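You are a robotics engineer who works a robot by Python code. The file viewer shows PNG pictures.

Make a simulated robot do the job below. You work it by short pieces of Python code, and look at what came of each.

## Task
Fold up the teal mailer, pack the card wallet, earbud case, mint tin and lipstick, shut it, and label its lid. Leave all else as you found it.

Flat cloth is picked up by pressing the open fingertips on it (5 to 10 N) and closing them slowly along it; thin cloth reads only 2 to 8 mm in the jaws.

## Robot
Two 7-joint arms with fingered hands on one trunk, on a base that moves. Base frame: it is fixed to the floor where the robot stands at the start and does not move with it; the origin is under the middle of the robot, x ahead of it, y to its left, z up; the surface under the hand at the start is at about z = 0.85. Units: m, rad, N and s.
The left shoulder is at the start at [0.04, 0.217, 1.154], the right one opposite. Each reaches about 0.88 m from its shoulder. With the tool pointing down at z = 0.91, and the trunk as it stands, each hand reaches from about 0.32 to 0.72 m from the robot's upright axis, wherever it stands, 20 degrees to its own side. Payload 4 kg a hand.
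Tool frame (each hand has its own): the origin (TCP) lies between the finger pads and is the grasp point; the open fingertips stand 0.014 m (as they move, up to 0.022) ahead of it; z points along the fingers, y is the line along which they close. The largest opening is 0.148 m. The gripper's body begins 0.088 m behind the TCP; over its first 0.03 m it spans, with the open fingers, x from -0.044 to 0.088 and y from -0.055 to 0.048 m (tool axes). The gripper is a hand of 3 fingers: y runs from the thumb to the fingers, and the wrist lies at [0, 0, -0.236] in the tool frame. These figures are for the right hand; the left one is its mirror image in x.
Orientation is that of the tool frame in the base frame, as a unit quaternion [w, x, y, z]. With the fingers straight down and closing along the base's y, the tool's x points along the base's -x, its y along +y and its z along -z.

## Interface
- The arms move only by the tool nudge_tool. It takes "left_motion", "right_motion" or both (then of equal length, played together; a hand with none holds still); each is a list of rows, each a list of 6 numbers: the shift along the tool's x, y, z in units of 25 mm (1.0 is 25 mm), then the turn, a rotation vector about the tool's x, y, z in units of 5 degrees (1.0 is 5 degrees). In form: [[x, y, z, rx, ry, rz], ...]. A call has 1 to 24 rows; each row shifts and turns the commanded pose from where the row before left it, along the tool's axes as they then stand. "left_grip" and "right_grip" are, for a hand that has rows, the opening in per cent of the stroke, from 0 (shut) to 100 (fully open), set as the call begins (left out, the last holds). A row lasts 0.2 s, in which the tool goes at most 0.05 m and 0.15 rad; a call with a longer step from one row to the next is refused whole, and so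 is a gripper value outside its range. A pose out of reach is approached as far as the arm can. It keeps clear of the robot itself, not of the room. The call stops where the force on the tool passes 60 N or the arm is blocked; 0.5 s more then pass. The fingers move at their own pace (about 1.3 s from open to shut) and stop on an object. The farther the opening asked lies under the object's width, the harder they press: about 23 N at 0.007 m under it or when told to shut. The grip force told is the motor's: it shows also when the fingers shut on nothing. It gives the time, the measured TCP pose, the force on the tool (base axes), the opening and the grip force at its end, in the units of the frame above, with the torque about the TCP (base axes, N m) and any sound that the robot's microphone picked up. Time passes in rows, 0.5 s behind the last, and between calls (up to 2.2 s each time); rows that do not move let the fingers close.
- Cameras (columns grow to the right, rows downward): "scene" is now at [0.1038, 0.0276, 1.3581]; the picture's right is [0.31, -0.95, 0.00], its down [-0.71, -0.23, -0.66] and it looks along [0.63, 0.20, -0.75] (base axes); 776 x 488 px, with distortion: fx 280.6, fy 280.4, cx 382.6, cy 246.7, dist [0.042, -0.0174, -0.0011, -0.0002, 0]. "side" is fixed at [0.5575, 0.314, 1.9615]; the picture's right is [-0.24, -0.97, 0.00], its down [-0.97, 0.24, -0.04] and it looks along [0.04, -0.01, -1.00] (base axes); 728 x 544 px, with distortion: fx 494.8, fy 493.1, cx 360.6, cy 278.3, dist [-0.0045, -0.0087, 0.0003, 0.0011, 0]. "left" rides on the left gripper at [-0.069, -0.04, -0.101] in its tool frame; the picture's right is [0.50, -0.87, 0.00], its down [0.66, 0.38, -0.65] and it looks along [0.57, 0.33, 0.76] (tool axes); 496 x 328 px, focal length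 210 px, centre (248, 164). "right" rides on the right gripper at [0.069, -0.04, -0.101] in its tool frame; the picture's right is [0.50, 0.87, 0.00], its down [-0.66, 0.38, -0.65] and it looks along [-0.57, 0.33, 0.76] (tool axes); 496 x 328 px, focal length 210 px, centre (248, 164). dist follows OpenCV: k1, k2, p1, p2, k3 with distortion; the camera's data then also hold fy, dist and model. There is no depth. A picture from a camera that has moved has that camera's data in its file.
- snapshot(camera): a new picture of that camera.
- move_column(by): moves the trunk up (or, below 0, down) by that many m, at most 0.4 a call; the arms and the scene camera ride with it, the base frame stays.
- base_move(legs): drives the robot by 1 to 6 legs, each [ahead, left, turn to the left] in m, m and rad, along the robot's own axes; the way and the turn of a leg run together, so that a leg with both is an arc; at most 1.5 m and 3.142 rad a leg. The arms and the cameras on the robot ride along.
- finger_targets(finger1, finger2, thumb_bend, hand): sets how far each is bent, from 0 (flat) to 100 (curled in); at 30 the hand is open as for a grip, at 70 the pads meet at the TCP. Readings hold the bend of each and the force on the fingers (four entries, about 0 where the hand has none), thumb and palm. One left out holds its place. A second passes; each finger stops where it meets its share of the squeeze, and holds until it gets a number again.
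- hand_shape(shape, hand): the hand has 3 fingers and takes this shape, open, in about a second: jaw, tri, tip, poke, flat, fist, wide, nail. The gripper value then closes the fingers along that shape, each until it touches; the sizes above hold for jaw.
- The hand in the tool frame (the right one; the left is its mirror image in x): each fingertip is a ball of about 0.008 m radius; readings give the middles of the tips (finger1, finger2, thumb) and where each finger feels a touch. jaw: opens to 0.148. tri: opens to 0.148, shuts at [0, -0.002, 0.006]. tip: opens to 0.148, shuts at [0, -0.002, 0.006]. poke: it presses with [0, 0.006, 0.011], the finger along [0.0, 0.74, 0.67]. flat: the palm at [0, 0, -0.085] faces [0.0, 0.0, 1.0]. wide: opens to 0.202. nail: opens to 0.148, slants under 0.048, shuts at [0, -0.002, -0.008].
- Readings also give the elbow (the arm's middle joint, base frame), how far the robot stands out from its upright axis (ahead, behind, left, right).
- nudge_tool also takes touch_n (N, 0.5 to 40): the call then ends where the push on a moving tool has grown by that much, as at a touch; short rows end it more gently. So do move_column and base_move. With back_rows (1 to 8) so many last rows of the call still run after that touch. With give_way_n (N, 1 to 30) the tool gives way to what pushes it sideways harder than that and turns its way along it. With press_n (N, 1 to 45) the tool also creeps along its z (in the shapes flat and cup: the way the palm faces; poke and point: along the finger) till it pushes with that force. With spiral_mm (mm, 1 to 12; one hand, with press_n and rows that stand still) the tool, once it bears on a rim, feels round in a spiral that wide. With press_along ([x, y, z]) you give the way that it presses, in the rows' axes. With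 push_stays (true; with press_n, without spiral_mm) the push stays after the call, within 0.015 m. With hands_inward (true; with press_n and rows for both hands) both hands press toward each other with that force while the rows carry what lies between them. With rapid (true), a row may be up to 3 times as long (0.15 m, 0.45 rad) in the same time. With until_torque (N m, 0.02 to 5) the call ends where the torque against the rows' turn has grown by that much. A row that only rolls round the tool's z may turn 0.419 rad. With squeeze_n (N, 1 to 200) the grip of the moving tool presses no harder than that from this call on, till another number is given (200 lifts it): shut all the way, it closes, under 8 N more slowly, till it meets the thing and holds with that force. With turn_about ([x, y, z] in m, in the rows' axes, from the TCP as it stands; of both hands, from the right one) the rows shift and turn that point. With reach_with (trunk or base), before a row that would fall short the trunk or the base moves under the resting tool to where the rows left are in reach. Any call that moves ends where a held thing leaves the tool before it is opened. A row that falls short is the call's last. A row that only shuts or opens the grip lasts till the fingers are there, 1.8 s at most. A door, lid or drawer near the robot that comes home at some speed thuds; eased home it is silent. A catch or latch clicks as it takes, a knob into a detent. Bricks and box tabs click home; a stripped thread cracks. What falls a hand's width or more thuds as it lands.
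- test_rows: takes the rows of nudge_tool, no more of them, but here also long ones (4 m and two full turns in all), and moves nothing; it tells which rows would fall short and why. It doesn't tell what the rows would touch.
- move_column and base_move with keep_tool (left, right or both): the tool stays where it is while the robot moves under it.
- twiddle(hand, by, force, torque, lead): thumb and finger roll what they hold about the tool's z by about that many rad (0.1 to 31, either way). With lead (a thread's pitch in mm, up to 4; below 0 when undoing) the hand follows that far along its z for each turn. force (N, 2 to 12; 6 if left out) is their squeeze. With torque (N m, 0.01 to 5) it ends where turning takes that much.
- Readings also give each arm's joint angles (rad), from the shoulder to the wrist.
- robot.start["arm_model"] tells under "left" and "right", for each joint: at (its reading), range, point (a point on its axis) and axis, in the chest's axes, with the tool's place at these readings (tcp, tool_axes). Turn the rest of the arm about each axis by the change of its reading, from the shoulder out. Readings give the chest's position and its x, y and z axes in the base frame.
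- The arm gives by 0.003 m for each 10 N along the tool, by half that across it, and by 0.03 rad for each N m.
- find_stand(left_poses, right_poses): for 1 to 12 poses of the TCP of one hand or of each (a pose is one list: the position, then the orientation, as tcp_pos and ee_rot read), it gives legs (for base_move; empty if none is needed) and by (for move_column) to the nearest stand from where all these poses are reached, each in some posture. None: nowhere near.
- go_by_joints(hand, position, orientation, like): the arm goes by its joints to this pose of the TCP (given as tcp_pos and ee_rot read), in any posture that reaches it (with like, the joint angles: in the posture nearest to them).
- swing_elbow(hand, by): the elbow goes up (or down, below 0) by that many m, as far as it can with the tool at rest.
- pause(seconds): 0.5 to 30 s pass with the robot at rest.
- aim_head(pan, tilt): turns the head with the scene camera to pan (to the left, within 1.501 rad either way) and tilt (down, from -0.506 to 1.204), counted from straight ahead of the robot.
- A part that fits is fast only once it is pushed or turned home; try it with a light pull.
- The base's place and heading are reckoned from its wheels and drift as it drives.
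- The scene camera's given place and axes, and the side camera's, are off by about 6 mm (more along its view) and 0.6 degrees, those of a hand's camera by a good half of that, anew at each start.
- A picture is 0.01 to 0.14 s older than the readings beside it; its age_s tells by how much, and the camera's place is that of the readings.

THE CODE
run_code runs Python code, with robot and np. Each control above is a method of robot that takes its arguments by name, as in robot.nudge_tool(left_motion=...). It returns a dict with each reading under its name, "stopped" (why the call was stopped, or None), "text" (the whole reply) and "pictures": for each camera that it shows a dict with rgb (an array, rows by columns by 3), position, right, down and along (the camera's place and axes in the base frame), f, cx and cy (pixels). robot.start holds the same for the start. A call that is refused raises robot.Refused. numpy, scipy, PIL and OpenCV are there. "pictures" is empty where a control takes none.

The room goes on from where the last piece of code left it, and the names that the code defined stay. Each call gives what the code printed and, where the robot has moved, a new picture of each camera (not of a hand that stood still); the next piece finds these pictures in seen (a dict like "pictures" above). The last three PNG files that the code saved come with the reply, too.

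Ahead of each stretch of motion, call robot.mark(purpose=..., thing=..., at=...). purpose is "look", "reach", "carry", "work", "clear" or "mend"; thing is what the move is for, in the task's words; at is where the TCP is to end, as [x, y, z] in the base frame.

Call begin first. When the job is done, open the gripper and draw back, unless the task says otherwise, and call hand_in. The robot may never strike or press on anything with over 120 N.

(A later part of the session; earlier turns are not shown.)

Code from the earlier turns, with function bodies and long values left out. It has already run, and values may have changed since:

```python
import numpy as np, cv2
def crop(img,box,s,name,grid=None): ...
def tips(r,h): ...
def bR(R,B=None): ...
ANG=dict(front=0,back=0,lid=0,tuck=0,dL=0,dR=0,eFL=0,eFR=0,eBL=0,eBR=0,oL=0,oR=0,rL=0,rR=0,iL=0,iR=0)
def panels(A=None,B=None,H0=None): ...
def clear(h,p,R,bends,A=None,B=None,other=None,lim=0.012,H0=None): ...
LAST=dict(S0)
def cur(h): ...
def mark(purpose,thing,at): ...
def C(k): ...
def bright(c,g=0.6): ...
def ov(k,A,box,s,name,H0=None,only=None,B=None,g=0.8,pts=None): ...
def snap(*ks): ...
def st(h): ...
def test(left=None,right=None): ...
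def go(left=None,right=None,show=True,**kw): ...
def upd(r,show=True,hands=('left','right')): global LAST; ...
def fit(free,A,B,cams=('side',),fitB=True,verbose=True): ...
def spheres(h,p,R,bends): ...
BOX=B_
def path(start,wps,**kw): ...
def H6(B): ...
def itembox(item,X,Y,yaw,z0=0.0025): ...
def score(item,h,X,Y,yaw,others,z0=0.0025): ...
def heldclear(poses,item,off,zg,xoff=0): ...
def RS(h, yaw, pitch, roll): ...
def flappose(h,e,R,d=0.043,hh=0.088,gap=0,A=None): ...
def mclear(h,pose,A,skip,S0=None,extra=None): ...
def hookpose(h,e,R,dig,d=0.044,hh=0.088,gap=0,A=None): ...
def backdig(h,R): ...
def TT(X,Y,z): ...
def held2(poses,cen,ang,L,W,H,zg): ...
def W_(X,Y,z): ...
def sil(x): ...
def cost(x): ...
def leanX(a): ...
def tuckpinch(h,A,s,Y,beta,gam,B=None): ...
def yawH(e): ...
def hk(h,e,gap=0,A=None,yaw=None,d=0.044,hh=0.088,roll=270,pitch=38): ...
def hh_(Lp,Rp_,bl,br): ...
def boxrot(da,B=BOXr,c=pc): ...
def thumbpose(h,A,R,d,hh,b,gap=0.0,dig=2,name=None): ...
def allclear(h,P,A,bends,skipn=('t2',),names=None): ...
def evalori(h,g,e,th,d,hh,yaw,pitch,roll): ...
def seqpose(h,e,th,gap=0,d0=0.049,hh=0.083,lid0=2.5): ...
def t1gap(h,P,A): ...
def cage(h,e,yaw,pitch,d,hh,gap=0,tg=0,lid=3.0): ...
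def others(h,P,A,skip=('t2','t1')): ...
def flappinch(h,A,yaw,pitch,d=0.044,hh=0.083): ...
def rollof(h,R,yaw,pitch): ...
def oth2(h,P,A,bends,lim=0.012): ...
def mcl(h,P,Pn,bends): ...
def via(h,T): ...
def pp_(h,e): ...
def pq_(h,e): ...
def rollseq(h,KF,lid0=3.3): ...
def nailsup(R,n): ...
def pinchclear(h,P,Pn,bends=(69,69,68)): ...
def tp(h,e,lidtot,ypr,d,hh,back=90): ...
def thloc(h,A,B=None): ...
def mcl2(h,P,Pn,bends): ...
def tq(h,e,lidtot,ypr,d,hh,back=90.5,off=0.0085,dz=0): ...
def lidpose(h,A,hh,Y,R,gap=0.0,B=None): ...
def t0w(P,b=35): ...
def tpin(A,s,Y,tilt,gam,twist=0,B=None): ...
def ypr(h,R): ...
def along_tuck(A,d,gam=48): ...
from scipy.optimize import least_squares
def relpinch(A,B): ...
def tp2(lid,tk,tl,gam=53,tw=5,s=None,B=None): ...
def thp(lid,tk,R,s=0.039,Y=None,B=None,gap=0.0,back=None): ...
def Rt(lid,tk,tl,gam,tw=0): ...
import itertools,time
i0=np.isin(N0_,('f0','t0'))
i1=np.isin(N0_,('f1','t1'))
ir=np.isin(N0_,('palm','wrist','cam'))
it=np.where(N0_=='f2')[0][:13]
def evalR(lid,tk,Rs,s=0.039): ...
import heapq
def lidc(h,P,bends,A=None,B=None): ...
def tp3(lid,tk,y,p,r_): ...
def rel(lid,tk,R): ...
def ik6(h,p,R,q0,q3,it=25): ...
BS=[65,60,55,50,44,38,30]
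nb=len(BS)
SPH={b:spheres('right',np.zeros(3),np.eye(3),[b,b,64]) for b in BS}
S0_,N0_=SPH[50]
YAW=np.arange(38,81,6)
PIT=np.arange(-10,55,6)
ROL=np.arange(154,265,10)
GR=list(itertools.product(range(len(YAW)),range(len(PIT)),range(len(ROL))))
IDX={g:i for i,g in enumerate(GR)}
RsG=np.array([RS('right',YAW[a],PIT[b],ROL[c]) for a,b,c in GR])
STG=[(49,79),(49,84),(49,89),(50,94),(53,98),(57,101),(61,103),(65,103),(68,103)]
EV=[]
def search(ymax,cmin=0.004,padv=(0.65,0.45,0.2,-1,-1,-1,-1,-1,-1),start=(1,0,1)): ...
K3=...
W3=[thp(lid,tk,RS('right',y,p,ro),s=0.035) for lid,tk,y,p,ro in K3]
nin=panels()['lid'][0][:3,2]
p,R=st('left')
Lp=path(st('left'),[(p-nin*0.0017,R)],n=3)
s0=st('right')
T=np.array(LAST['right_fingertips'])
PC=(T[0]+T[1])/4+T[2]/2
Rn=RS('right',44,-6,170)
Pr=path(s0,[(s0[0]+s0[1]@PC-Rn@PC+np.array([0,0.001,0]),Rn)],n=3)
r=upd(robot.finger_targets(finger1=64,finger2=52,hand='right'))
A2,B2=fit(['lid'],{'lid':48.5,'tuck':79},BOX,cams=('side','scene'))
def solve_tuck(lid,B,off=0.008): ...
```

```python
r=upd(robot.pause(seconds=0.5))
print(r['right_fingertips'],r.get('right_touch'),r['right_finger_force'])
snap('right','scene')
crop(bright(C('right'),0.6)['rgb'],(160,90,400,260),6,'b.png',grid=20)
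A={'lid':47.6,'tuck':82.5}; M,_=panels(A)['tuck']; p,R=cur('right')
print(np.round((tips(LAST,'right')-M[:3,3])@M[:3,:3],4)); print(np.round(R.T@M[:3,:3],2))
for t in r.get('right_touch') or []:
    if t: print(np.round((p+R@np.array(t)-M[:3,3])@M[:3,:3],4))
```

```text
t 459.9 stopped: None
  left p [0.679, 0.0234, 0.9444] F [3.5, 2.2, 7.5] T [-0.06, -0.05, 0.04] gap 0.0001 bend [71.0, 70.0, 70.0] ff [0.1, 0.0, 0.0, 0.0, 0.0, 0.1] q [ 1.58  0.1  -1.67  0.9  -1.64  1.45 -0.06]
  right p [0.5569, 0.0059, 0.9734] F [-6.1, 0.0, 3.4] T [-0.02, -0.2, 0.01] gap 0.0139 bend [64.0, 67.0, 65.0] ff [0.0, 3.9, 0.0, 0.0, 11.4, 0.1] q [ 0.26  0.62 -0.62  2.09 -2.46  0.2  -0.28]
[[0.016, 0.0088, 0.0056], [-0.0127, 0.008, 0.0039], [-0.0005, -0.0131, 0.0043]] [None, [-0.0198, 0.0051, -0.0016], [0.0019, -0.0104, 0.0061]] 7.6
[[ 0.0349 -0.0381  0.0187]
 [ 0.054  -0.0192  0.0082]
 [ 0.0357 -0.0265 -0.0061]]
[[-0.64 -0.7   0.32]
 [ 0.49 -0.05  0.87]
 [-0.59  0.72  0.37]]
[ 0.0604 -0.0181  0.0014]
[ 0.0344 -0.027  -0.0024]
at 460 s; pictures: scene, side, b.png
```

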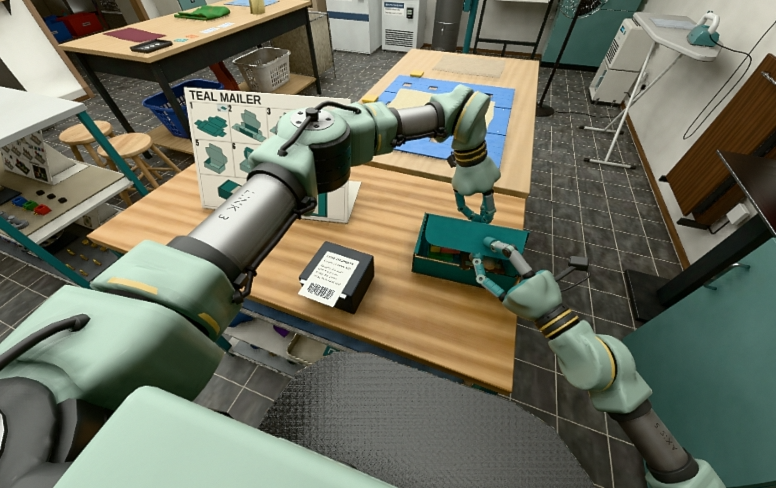

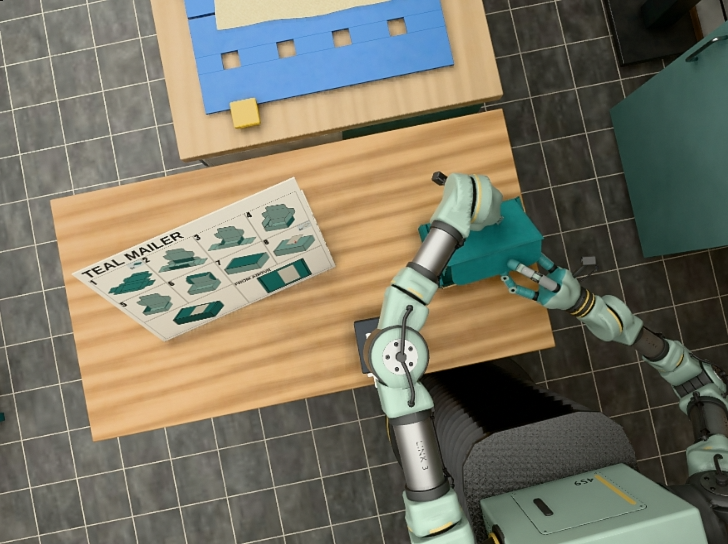

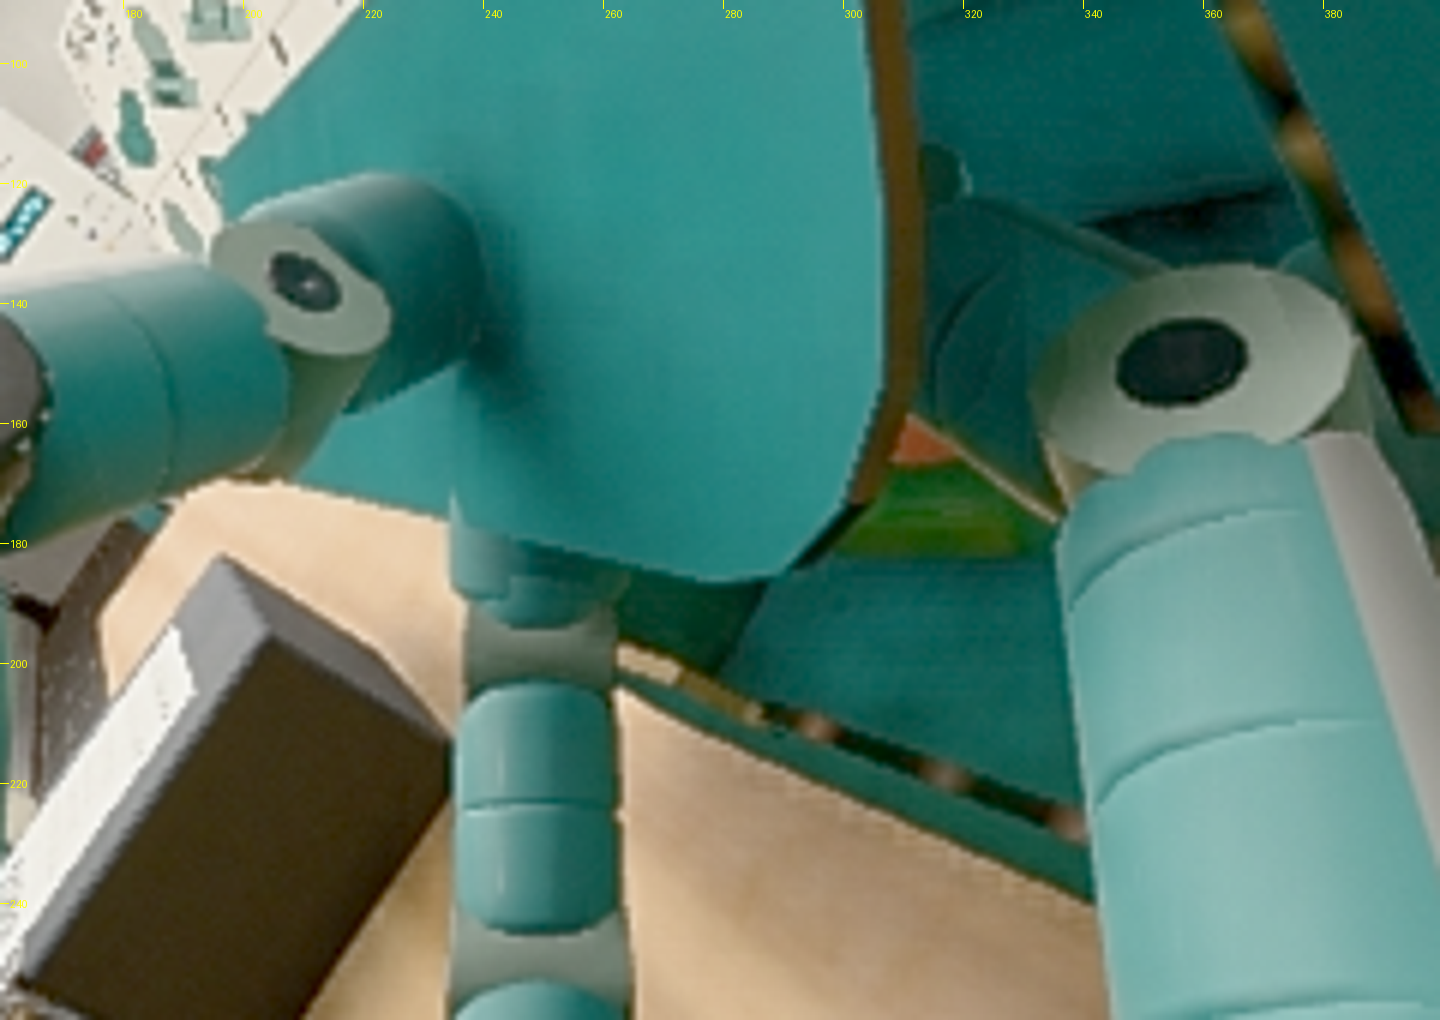

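```python
r=upd(robot.finger_targets(finger2=50,hand='right'))
print(r['right_fingertips'],r.get('right_touch'),r['right_finger_force'])
print(r['text'][-400:])
```

```text
t 460.8 stopped: None
  left p [0.6793, 0.0232, 0.9444] F [4.4, 1.6, 8.1] T [-0.01, -0.03, 0.01] gap 0.0001 bend [71.0, 70.0, 70.0] ff [0.1, 0.0, 0.1, 0.1, 0.1, 0.1] q [ 1.58  0.1  -1.67  0.9  -1.64  1.45 -0.06]
  right p [0.5582, 0.0053, 0.9718] F [-5.8, 0.0, 2.4] T [0.01, -0.07, 0.03] gap 0.0151 bend [64.0, 63.0, 64.0] ff [0.4, 0.6, 0.1, 0.0, 6.2, 0.0] q [ 0.26  0.62 -0.62  2.09 -2.46  0.2  -0.27]
[[0.016, 0.0088, 0.0056], [-0.0207, 0.0112, 0.0023], [0.0002, -0.0154, 0.0047]] [None, [-0.021, 0.0037, 0.0021], [0.0026, -0.0117, 0.0073]] 4.2
right_joint angles: [0.262, 0.625, -0.625, 2.087, -2.459, 0.201, -0.274]
right_elbow: [0.2036, -0.3616, 0.89]
trunk travel left (down, up): [-0.352, 0.154]
robot x, y, heading: [0.0507, 0.0536, 0.011]
stands out: [0.714, 0.276, 0.295, 0.494]
chest position: [0.0553, 0.0533, 1.18]
chest axes: [[0.9999, 0.0162, -0.003], [-0.0162, 0.9999, 0.0007], [0.003, -0.0006, 1.0]]
head pan, tilt: [0.314, 0.841]
at 461 s; pictures: scene, side
```

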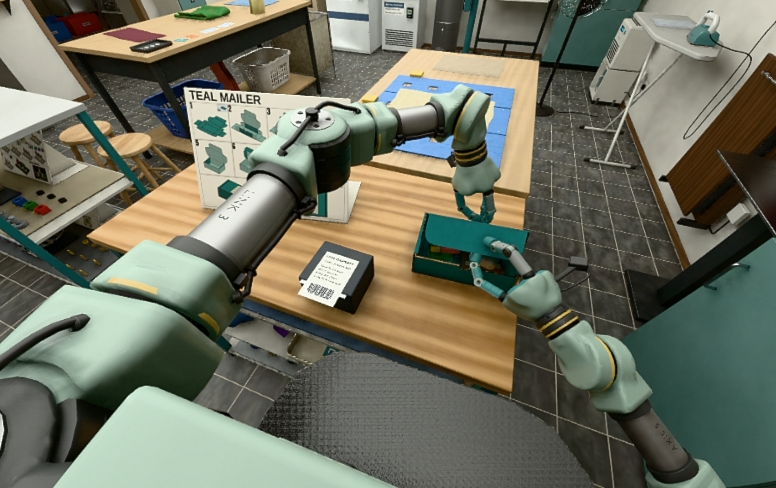

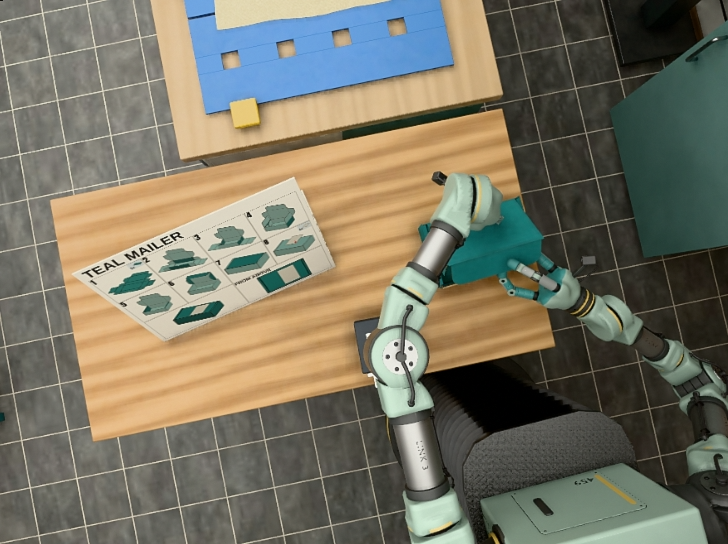

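```python
r=robot.snapshot(camera='right'); print([k for k in r.keys()]); print(r['text'][:600])
snap('right','scene','side')
A2,B2=fit(['lid'],{'lid':47.6,'tuck':83},BOX,cams=('side','scene'))
ov('right',{'lid':47.8,'tuck':83},(0,0,496,328),3,'b.png',g=0.6,only=['lid','tuck','dL','dR','front','oR'])
```

```text
['stopped', 'text', 'taken', 'pictures']
taken
box [0.6189 0.0385 2.3466] {'lid': 47.3, 'tuck': 83.0}
at 461 s; pictures: b.png
```

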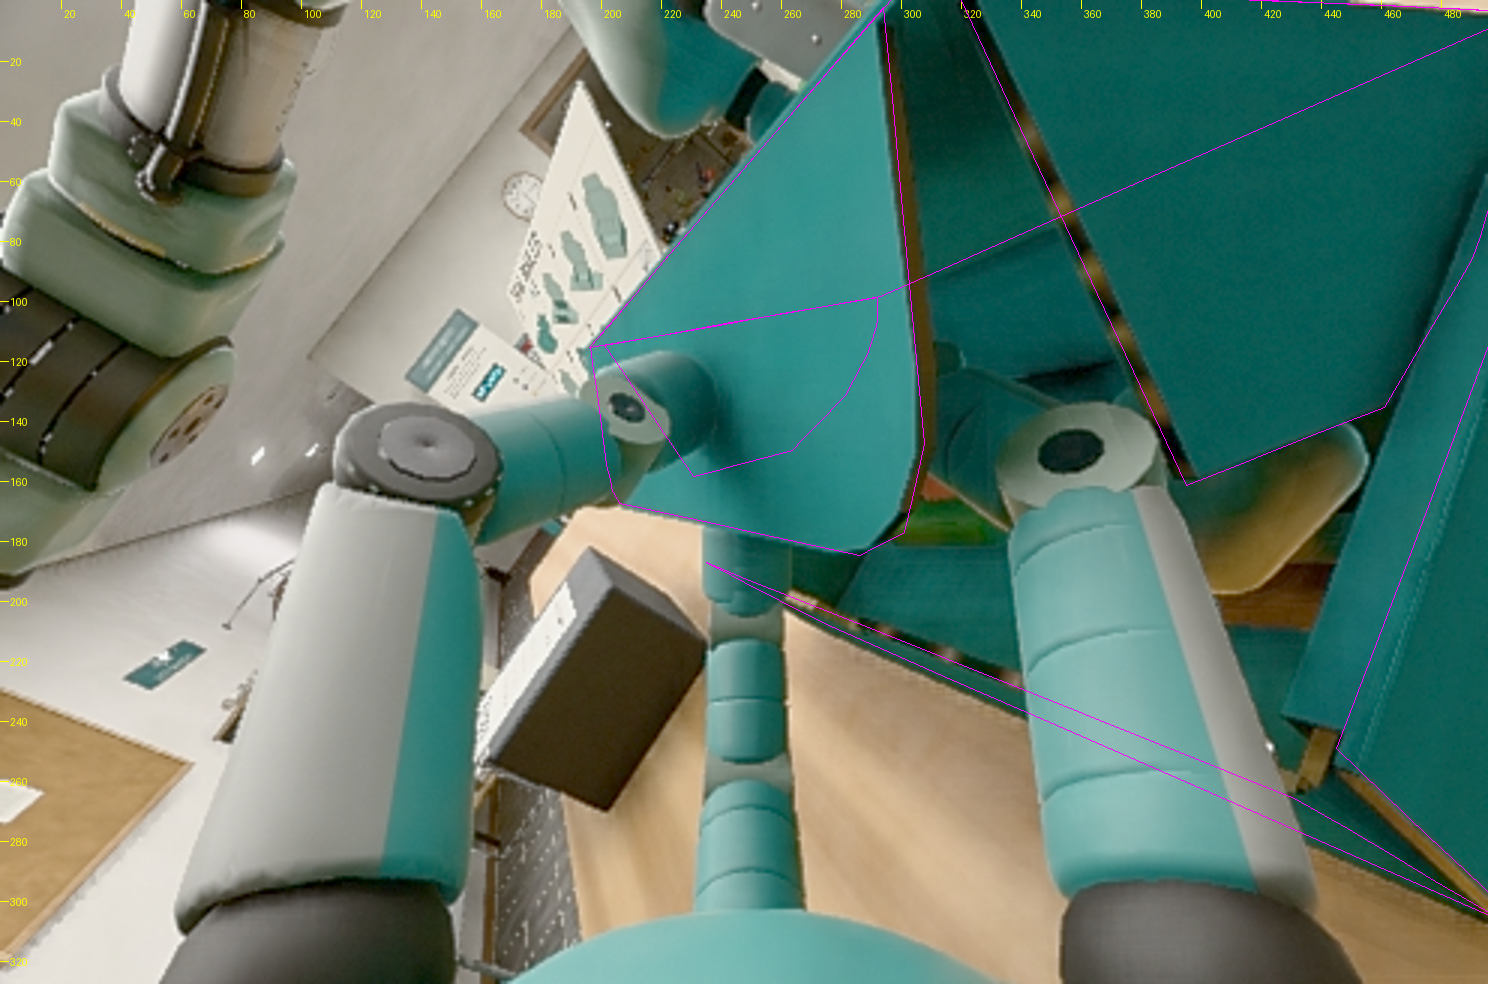

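```python
r=upd(robot.finger_targets(finger2=48,hand='right'))
print(r['right_fingertips'],r.get('right_touch'),r['right_finger_force'])
BOX[:]=[0.6193,0.0387,2.3]; ANG.update({'lid':47.7,'tuck':83})
M,_=panels()['tuck']; print(np.round((tips(LAST,'right')-M[:3,3])@M[:3,:3],4))
print(lidc('left',cur('left'),LAST['left_bend']))
print(np.round(1000*(st('right')[0]-cur('right')[0]),1),np.round(1000*(st('left')[0]-cur('left')[0]),1))
```

```text
t 461.8 stopped: None
  left p [0.6793, 0.0234, 0.9445] F [4.2, 0.3, 5.7] T [0.0, -0.06, 0.05] gap 0.0001 bend [71.0, 70.0, 70.0] ff [0.0, 0.0, 0.0, 0.1, 0.0, 0.1] q [ 1.58  0.1  -1.67  0.9  -1.64  1.45 -0.06]
  right p [0.5584, 0.0068, 0.9718] F [-5.9, 0.9, 1.6] T [0.05, -0.04, -0.06] gap 0.015 bend [65.0, 53.0, 64.0] ff [3.2, 0.0, 0.1, 0.0, 4.0, 0.0] q [ 0.26  0.62 -0.62  2.09 -2.46  0.21 -0.27]
[[0.0161, 0.0091, 0.0052], [-0.0357, 0.0199, 0.0022], [0.0, -0.0171, 0.0038]] [[0.0509, 0.0278, -0.0398], None, [0.0021, -0.0116, 0.0071]] 3.6
[[ 0.035  -0.0374  0.0209]
 [ 0.075  -0.0038  0.012 ]
 [ 0.033  -0.026  -0.0076]]
{'t0': (np.float64(-0.1), 20, -13), 't1': (np.float64(-0.1), 26, -24), 't2': (np.float64(8.1), 16, -23), 'f0': (np.float64(2.1), 23, -4), 'f1': (np.float64(2.1), 36, -25), 'f2': (np.float64(15.7), 19, -21), 'cam': (np.float64(97.8), 25, 69), 'palm': (np.float64(47.1), 105, 32)}
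[ 1.1 -1.5 -1.2] [-2.2 -1.8 -3.5]
at 462 s; pictures: scene, side
```

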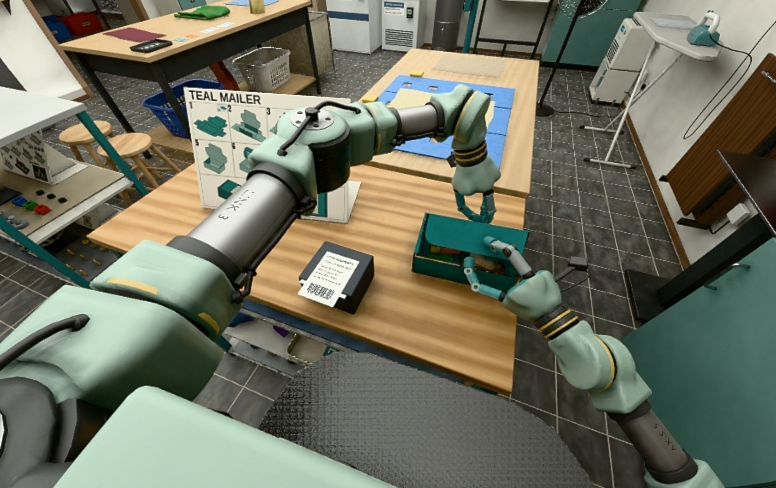

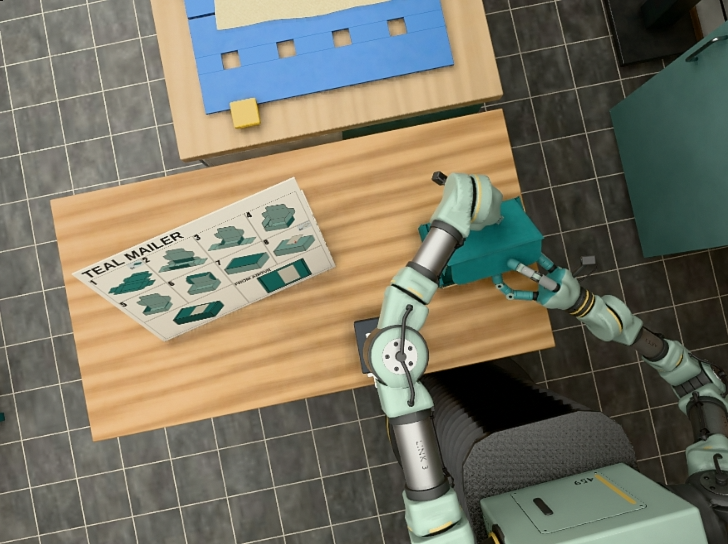

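```python
TB=np.array([0,-0.0168,0.004]); Y_=-0.0262
print(clear('right',*cur('right'),[64.5,50,64],lim=0.012))
w=thp(47.7,83,cur('right')[1],s=0.0335); print(np.round(1000*(w[0]-cur('right')[0]),1))
for k in [(48,84,44,-2,177),(48,85,44,2,184),(48,86,44,5,189),(48,86,44,8,194),(48,87,43,13,202),(48,88,43,18,210),(48,89,43,23,218),(48.5,91,43,28,227),(50,94,43,32,234)]:
    w=thp(k[0],k[1],RS('right',*k[2:]),s=0.0335); A={'lid':k[0],'tuck':k[1]}
    o=[]
    for b in (64,60,57,54,51):
        c={a:v for a,v in clear('right',*w,[b,48,64],A,lim=0.03).items() if a[1]=='0'}; a=min(c,key=c.get); o.append('%d:%s %d'%(b,a,c[a]))
    print(k,o)
```

```text
{'t2-tuck': -1, 'f0-dR': 2, 'f2-tuck': 4, 'f0-tuck': 11, 't0-tuck': 11}
[-0.9 -0.4  0.3]
(48, 84, 44, -2, 177) ['64:f0-dR 6', '60:f0-dR 2', '57:f0-dR -1', '54:f0-dR -4', '51:f0-dR -7']
(48, 85, 44, 2, 184) ['64:t0-tuck 9', '60:f0-dR 8', '57:f0-dR 5', '54:f0-dR 2', '51:f0-dR 1']
(48, 86, 44, 5, 189) ['64:t0-tuck 7', '60:f0-tuck 12', '57:f0-dR 10', '54:f0-dR 8', '51:f0-dR 6']
(48, 86, 44, 8, 194) ['64:t0-tuck 5', '60:f0-tuck 11', '57:f0-front 13', '54:f0-front 11', '51:f0-front 9']
(48, 87, 43, 13, 202) ['64:t0-tuck 1', '60:t0-tuck 7', '57:t0-tuck 11', '54:f0-front 11', '51:f0-front 8']
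(48, 88, 43, 18, 210) ['64:t0-tuck -4', '60:t0-tuck 2', '57:t0-tuck 7', '54:f0-front 10', '51:f0-front 6']
(48, 89, 43, 23, 218) ['64:t0-tuck -6', '60:t0-tuck 0', '57:t0-tuck 5', '54:t0-tuck 9', '51:f0-front 10']
(48.5, 91, 43, 28, 227) ['64:t0-tuck -1', '60:t0-tuck 2', '57:t0-tuck 6', '54:t0-tuck 10', '51:t0-front 13']
(50, 94, 43, 32, 234) ['64:t0-tuck 4', '60:t0-tuck 7', '57:t0-tuck 10', '54:t0-tuck 14', '51:t0-front 15']
at 462 s; pictures: none, as the robot has not moved
```

```python
OFF=np.array([0.0014,-0.0005,-0.001])
def thc(lid,tk,y,p,ro,s=0.0335):
    w=thp(lid,tk,RS('right',y,p,ro),s=s); return (w[0]+OFF,w[1])
W=[thc(48,84.5,44,-1,179),thc(48.2,86.5,44,6,191)]
Pr=path(st('right'),W,step=0.005,rstep=0.09); print(len(Pr),test(right=Pr))
p,R=st('left'); Lp=path(st('left'),[(p-nin*0.0008,R)],n=3)
mark('work','teal mailer tuck flap',W[-1][0])
r=go(left=Lp,right=Pr)
print(r['right_fingertips'],r.get('right_touch'))
r=upd(robot.finger_targets(finger1=53.5,thumb_bend=65,hand='right'))
print(r['right_fingertips'],r.get('right_touch'),r['right_finger_force'])
snap('right','scene','side')
A2,B2=fit(['lid'],{'lid':48,'tuck':86},BOX,cams=('side','scene'))
print(solve_tuck(A2['lid']+0.4,B2))
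ov('right',{'lid':A2['lid']+0.4,'tuck':86.5},(0,0,496,328),3,'b.png',g=0.6,B=B2,only=['lid','tuck','dL','dR','front','oR'])
```

```text
6 True
t 463.1 stopped: stopped in row 5 (right hand): the held thing left the tool; the commanded pose is now the measured one
  left p [0.6804, 0.0223, 0.9451] F [1.5, 0.0, 2.3] T [0.0, 0.0, 0.03] gap 0.0001 bend [71.0, 70.0, 70.0] ff [0.0, 0.1, 0.1, 0.0, 0.0, 0.1] q [ 1.59  0.1  -1.67  0.9  -1.64  1.46 -0.07]
  right p [0.5544, 0.0052, 0.9718] F [-2.9, -0.3, 1.6] T [0.0, -0.07, 0.0] gap 0.0157 bend [64.0, 49.0, 64.0] ff [0.0, 0.0, 0.0, 0.1, 4.0, 0.1] q [ 0.24  0.59 -0.55  2.14 -2.47  0.4  -0.24]
   left miss mm [2.8 0.7 3.5] deg [-0.  -0.2  0.1] elbow [0.4548, 0.2841, 1.185]
   right miss mm [ 2.9 -2.1  1.9] deg [ -3.1 -15.5   0.6] elbow [0.1978, -0.3499, 0.8838]
[[0.016, 0.0095, 0.0067], [-0.0414, 0.0246, 0.0021], [0.0005, -0.0172, 0.0046]] [None, None, [0.003, -0.0133, 0.0074]]
t 464.4 stopped: None
  left p [0.6809, 0.0223, 0.9454] F [4.8, -0.5, 1.4] T [0.01, -0.05, 0.03] gap 0.0001 bend [71.0, 70.0, 70.0] ff [0.0, 0.0, 0.1, 0.0, 0.0, 0.0] q [ 1.59  0.1  -1.67  0.9  -1.64  1.45 -0.07]
  right p [0.5554, 0.007, 0.9718] F [-5.7, 1.4, 2.7] T [0.12, 0.01, -0.15] gap 0.0327 bend [56.0, 49.0, 62.0] ff [3.9, 0.1, 0.0, 0.0, 3.4, 0.0] q [ 0.24  0.58 -0.54  2.14 -2.47  0.4  -0.24]
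[[0.0297, 0.0178, 0.0054], [-0.0414, 0.0246, 0.0021], [0.0001, -0.0198, 0.0043]] [[0.0576, 0.0271, -0.0373], None, [0.0011, -0.0156, 0.0062]] 3.4
box [0.6156 0.0374 2.7474] {'lid': 46.5, 'tuck': 86.0}
(np.float64(85.4), array([ 0.0303, -0.0243, -0.008 ]))
at 464 s; pictures: scene, right, side, b.png
```

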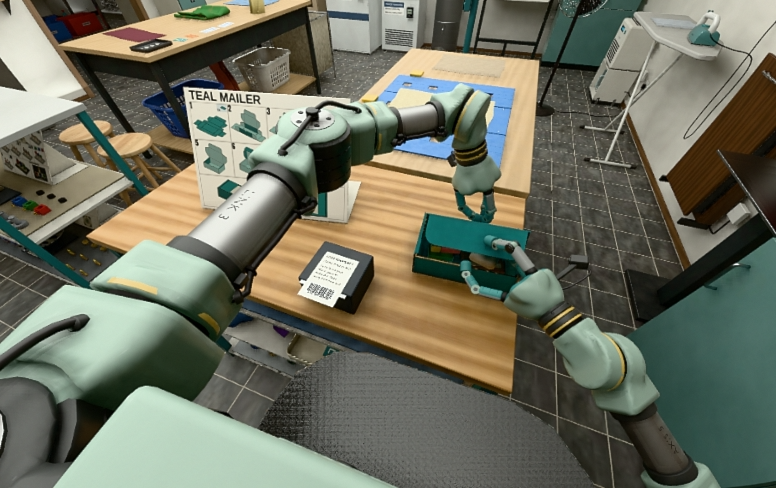

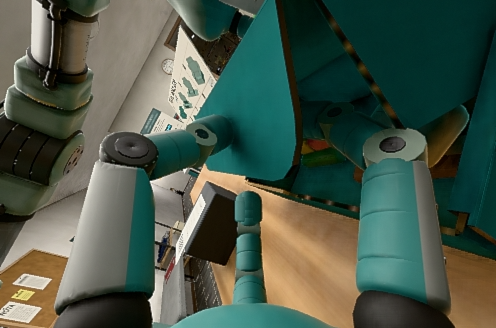

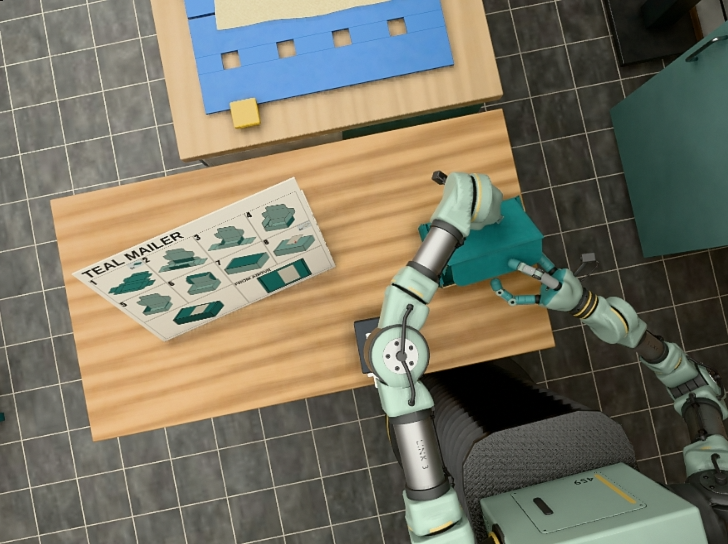

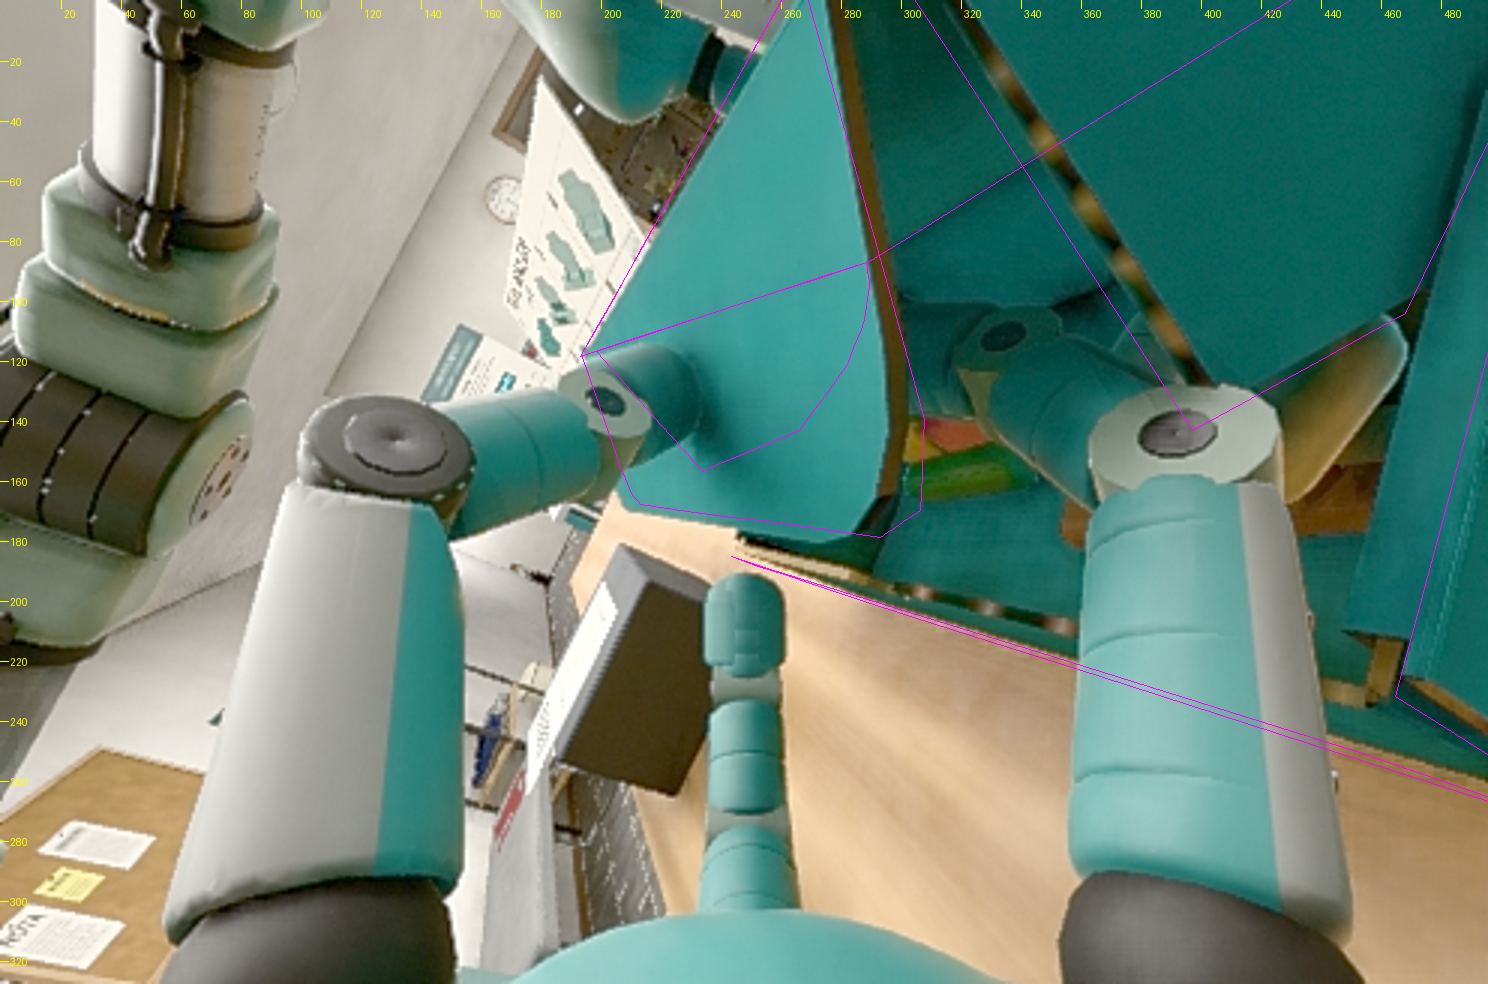

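```python
A2,B2=fit(['lid'],{'lid':47.5,'tuck':79},BOX,cams=('side','scene'))
print(solve_tuck(A2['lid']+0.4,B2),ypr('right',cur('right')[1]))
A3={'lid':A2['lid']+0.4,'tuck':79}
ov('right',A3,(0,0,496,328),3,'b.png',g=0.6,B=B2,only=['lid','tuck','dL','dR','front','oR'])
ov('scene',A3,(390,170,570,320),7,'a.png',B=B2,only=['lid','tuck','dL','dR','front','oR','oL','back'])
ov('side',A3,(410,180,580,310),7,'c.png',B=B2,only=['lid','tuck','dL','dR','front','oR','oL'])
```

```text
box [0.619  0.0374 2.6072] {'lid': 47.3, 'tuck': 79.0}
(np.float64(80.1), array([ 0.0315, -0.0244, -0.008 ])) (44, -2, 177)
at 464 s; pictures: b.png, a.png, c.png
```

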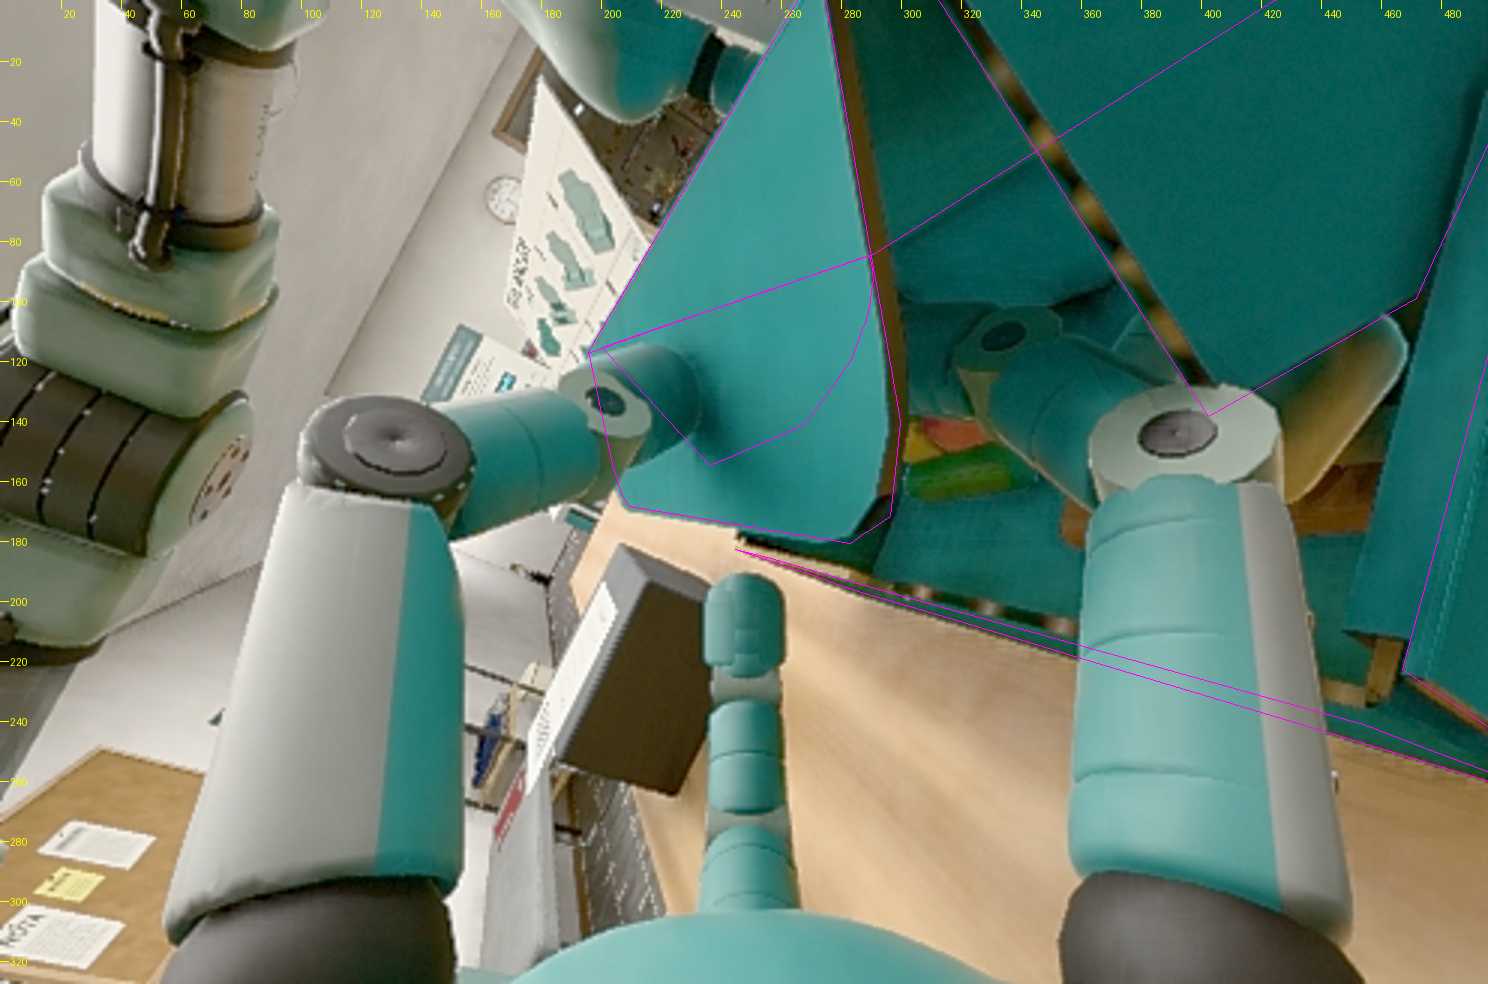

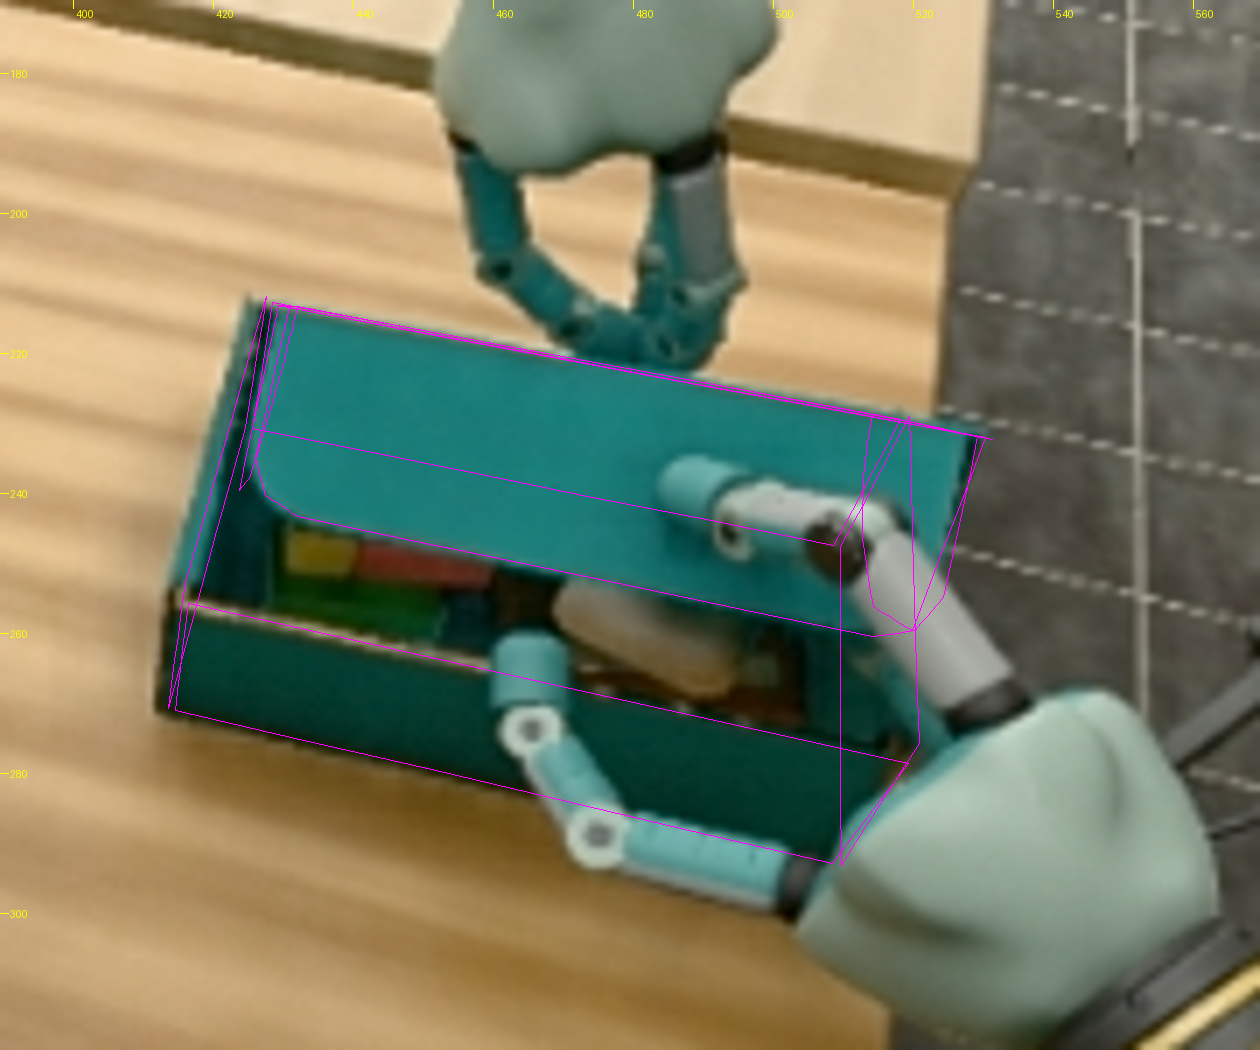

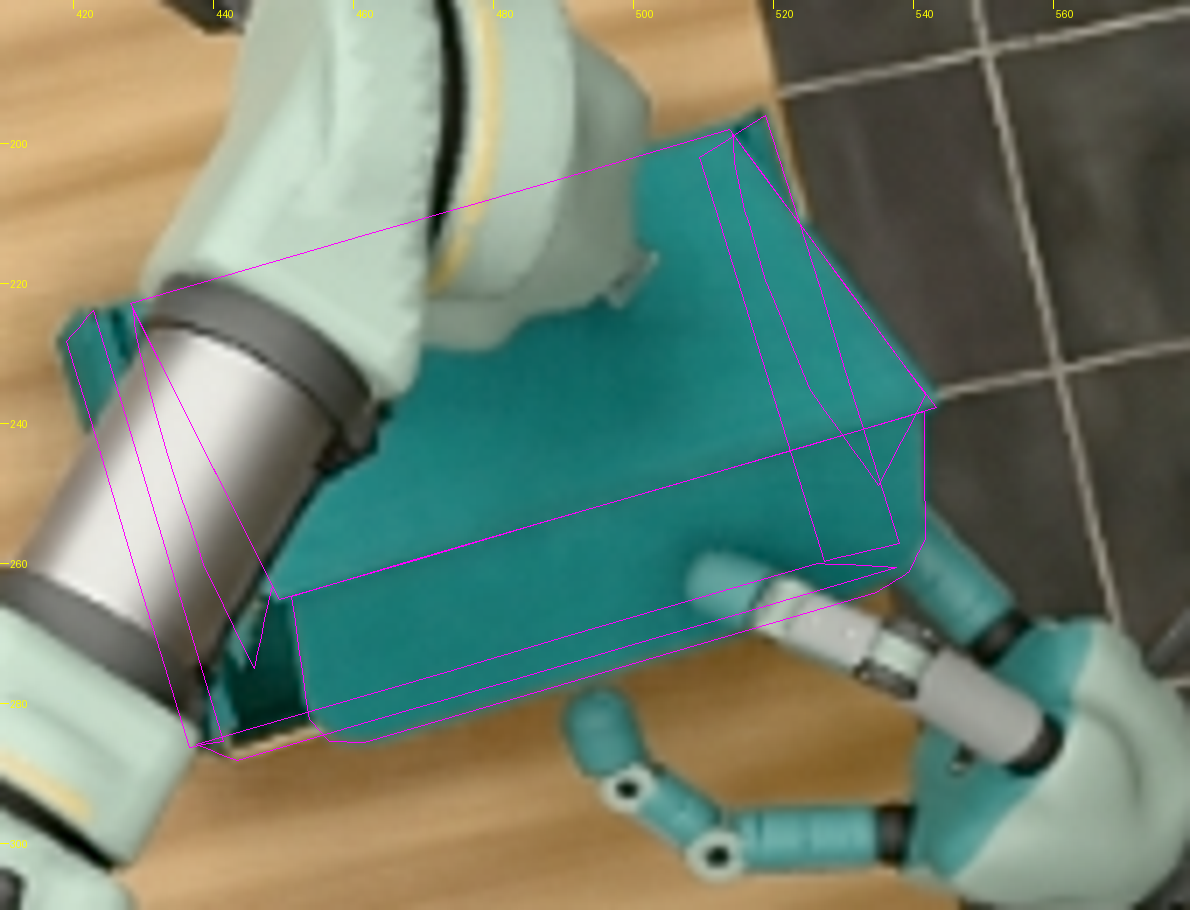

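```python
BOX[:]=[0.6193,0.0378,2.6]; ANG.update({'lid':47.7,'tuck':80})
XB=bR(np.eye(3))[:,0]; YB=bR(np.eye(3))[:,1]
TB=np.array([0,-0.0198,0.0043]); Y_=-0.0246
def show(KK,b0s=(58,56,53,50),s=0.0312,bt=62):
  for k in KK:
    w=thp(k[0],k[1],RS('right',*k[2:]),s=s); A={'lid':k[0],'tuck':k[1]}; o=[]
    for b in b0s:
        cc=clear('right',*w,[b,49,bt],A,lim=0.03); c={a:v for a,v in cc.items() if a[1]=='0'}; a=min(c,key=c.get) if c else None; o.append('%d:%s %s'%(b,a,c.get(a)))
    print(k,o,{a:v for a,v in cc.items() if a[1]!='0' and a!='t2-tuck' and v<12})
KK=[(47.7,80,44,-2,177),(47.7,82,44,2,184),(47.7,85,44,8,194),(47.7,87,43,13,202),(48,88,43,18,210),(48,89,43,23,218),(48.5,91,43,28,226),(50,94,43,32,232),(54,99,43,33,232),(59,103,43,33,230),(64,104,43,33,228),(68,104,43,33,226)]
show(KK)
w=thp(47.7,80,cur('right')[1],s=0.0312); print(np.round(1000*(w[0]-cur('right')[0]),1),np.round(1000*(st('right')[0]-cur('right')[0]),1),np.round(1000*(st('left')[0]-cur('left')[0]),1))
```

```text
(47.7, 80, 44, -2, 177) ['58:f0-dR 0', '56:f0-dR -1', '53:f0-dR -5', '50:f0-dR -7'] {'f2-tuck': 6}
(47.7, 82, 44, 2, 184) ['58:f0-dR 6', '56:f0-dR 4', '53:f0-dR 2', '50:f0-dR 0'] {'f2-tuck': 5}
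(47.7, 85, 44, 8, 194) ['58:f0-front 14', '56:f0-front 12', '53:f0-front 10', '50:f0-front 8'] {'f2-tuck': 6}
(47.7, 87, 43, 13, 202) ['58:f0-tuck 11', '56:f0-front 12', '53:f0-front 9', '50:f0-front 6'] {'f2-tuck': 7}
(48, 88, 43, 18, 210) ['58:t0-tuck 6', '56:t0-tuck 9', '53:f0-front 8', '50:f0-front 4'] {'f2-tuck': 7}
(48, 89, 43, 23, 218) ['58:t0-tuck 3', '56:t0-tuck 7', '53:t0-tuck 11', '50:f0-front 9'] {'f2-tuck': 7}
(48.5, 91, 43, 28, 226) ['58:t0-tuck 5', '56:t0-tuck 8', '53:t0-tuck 12', '50:t0-front 12'] {'f2-tuck': 6}
(50, 94, 43, 32, 232) ['58:t0-tuck 9', '56:t0-tuck 12', '53:t0-tuck 15', '50:t0-front 14'] {'f2-tuck': 5}
(54, 99, 43, 33, 232) ['58:t0-tuck 13', '56:t0-front 12', '53:t0-front 10', '50:t0-front 10'] {'f2-tuck': 4}
(59, 103, 43, 33, 230) ['58:t0-front 6', '56:t0-front 7', '53:t0-front 8', '50:t0-front 10'] {'f2-tuck': 3}
(64, 104, 43, 33, 228) ['58:t0-front 8', '56:t0-front 9', '53:t0-front 10', '50:t0-front 12'] {'f2-tuck': 1, 'f2-lid': 10}
(68, 104, 43, 33, 226) ['58:t0-front 9', '56:t0-front 10', '53:t0-front 11', '50:t0-front 13'] {'f2-tuck': 1, 'f2-lid': 8, 't2-front': 11}
[0.6 0.1 0.3] [ 1.1 -1.1 -0.6] [-1.3  1.  -0.5]
at 464 s; pictures: scene, side
```

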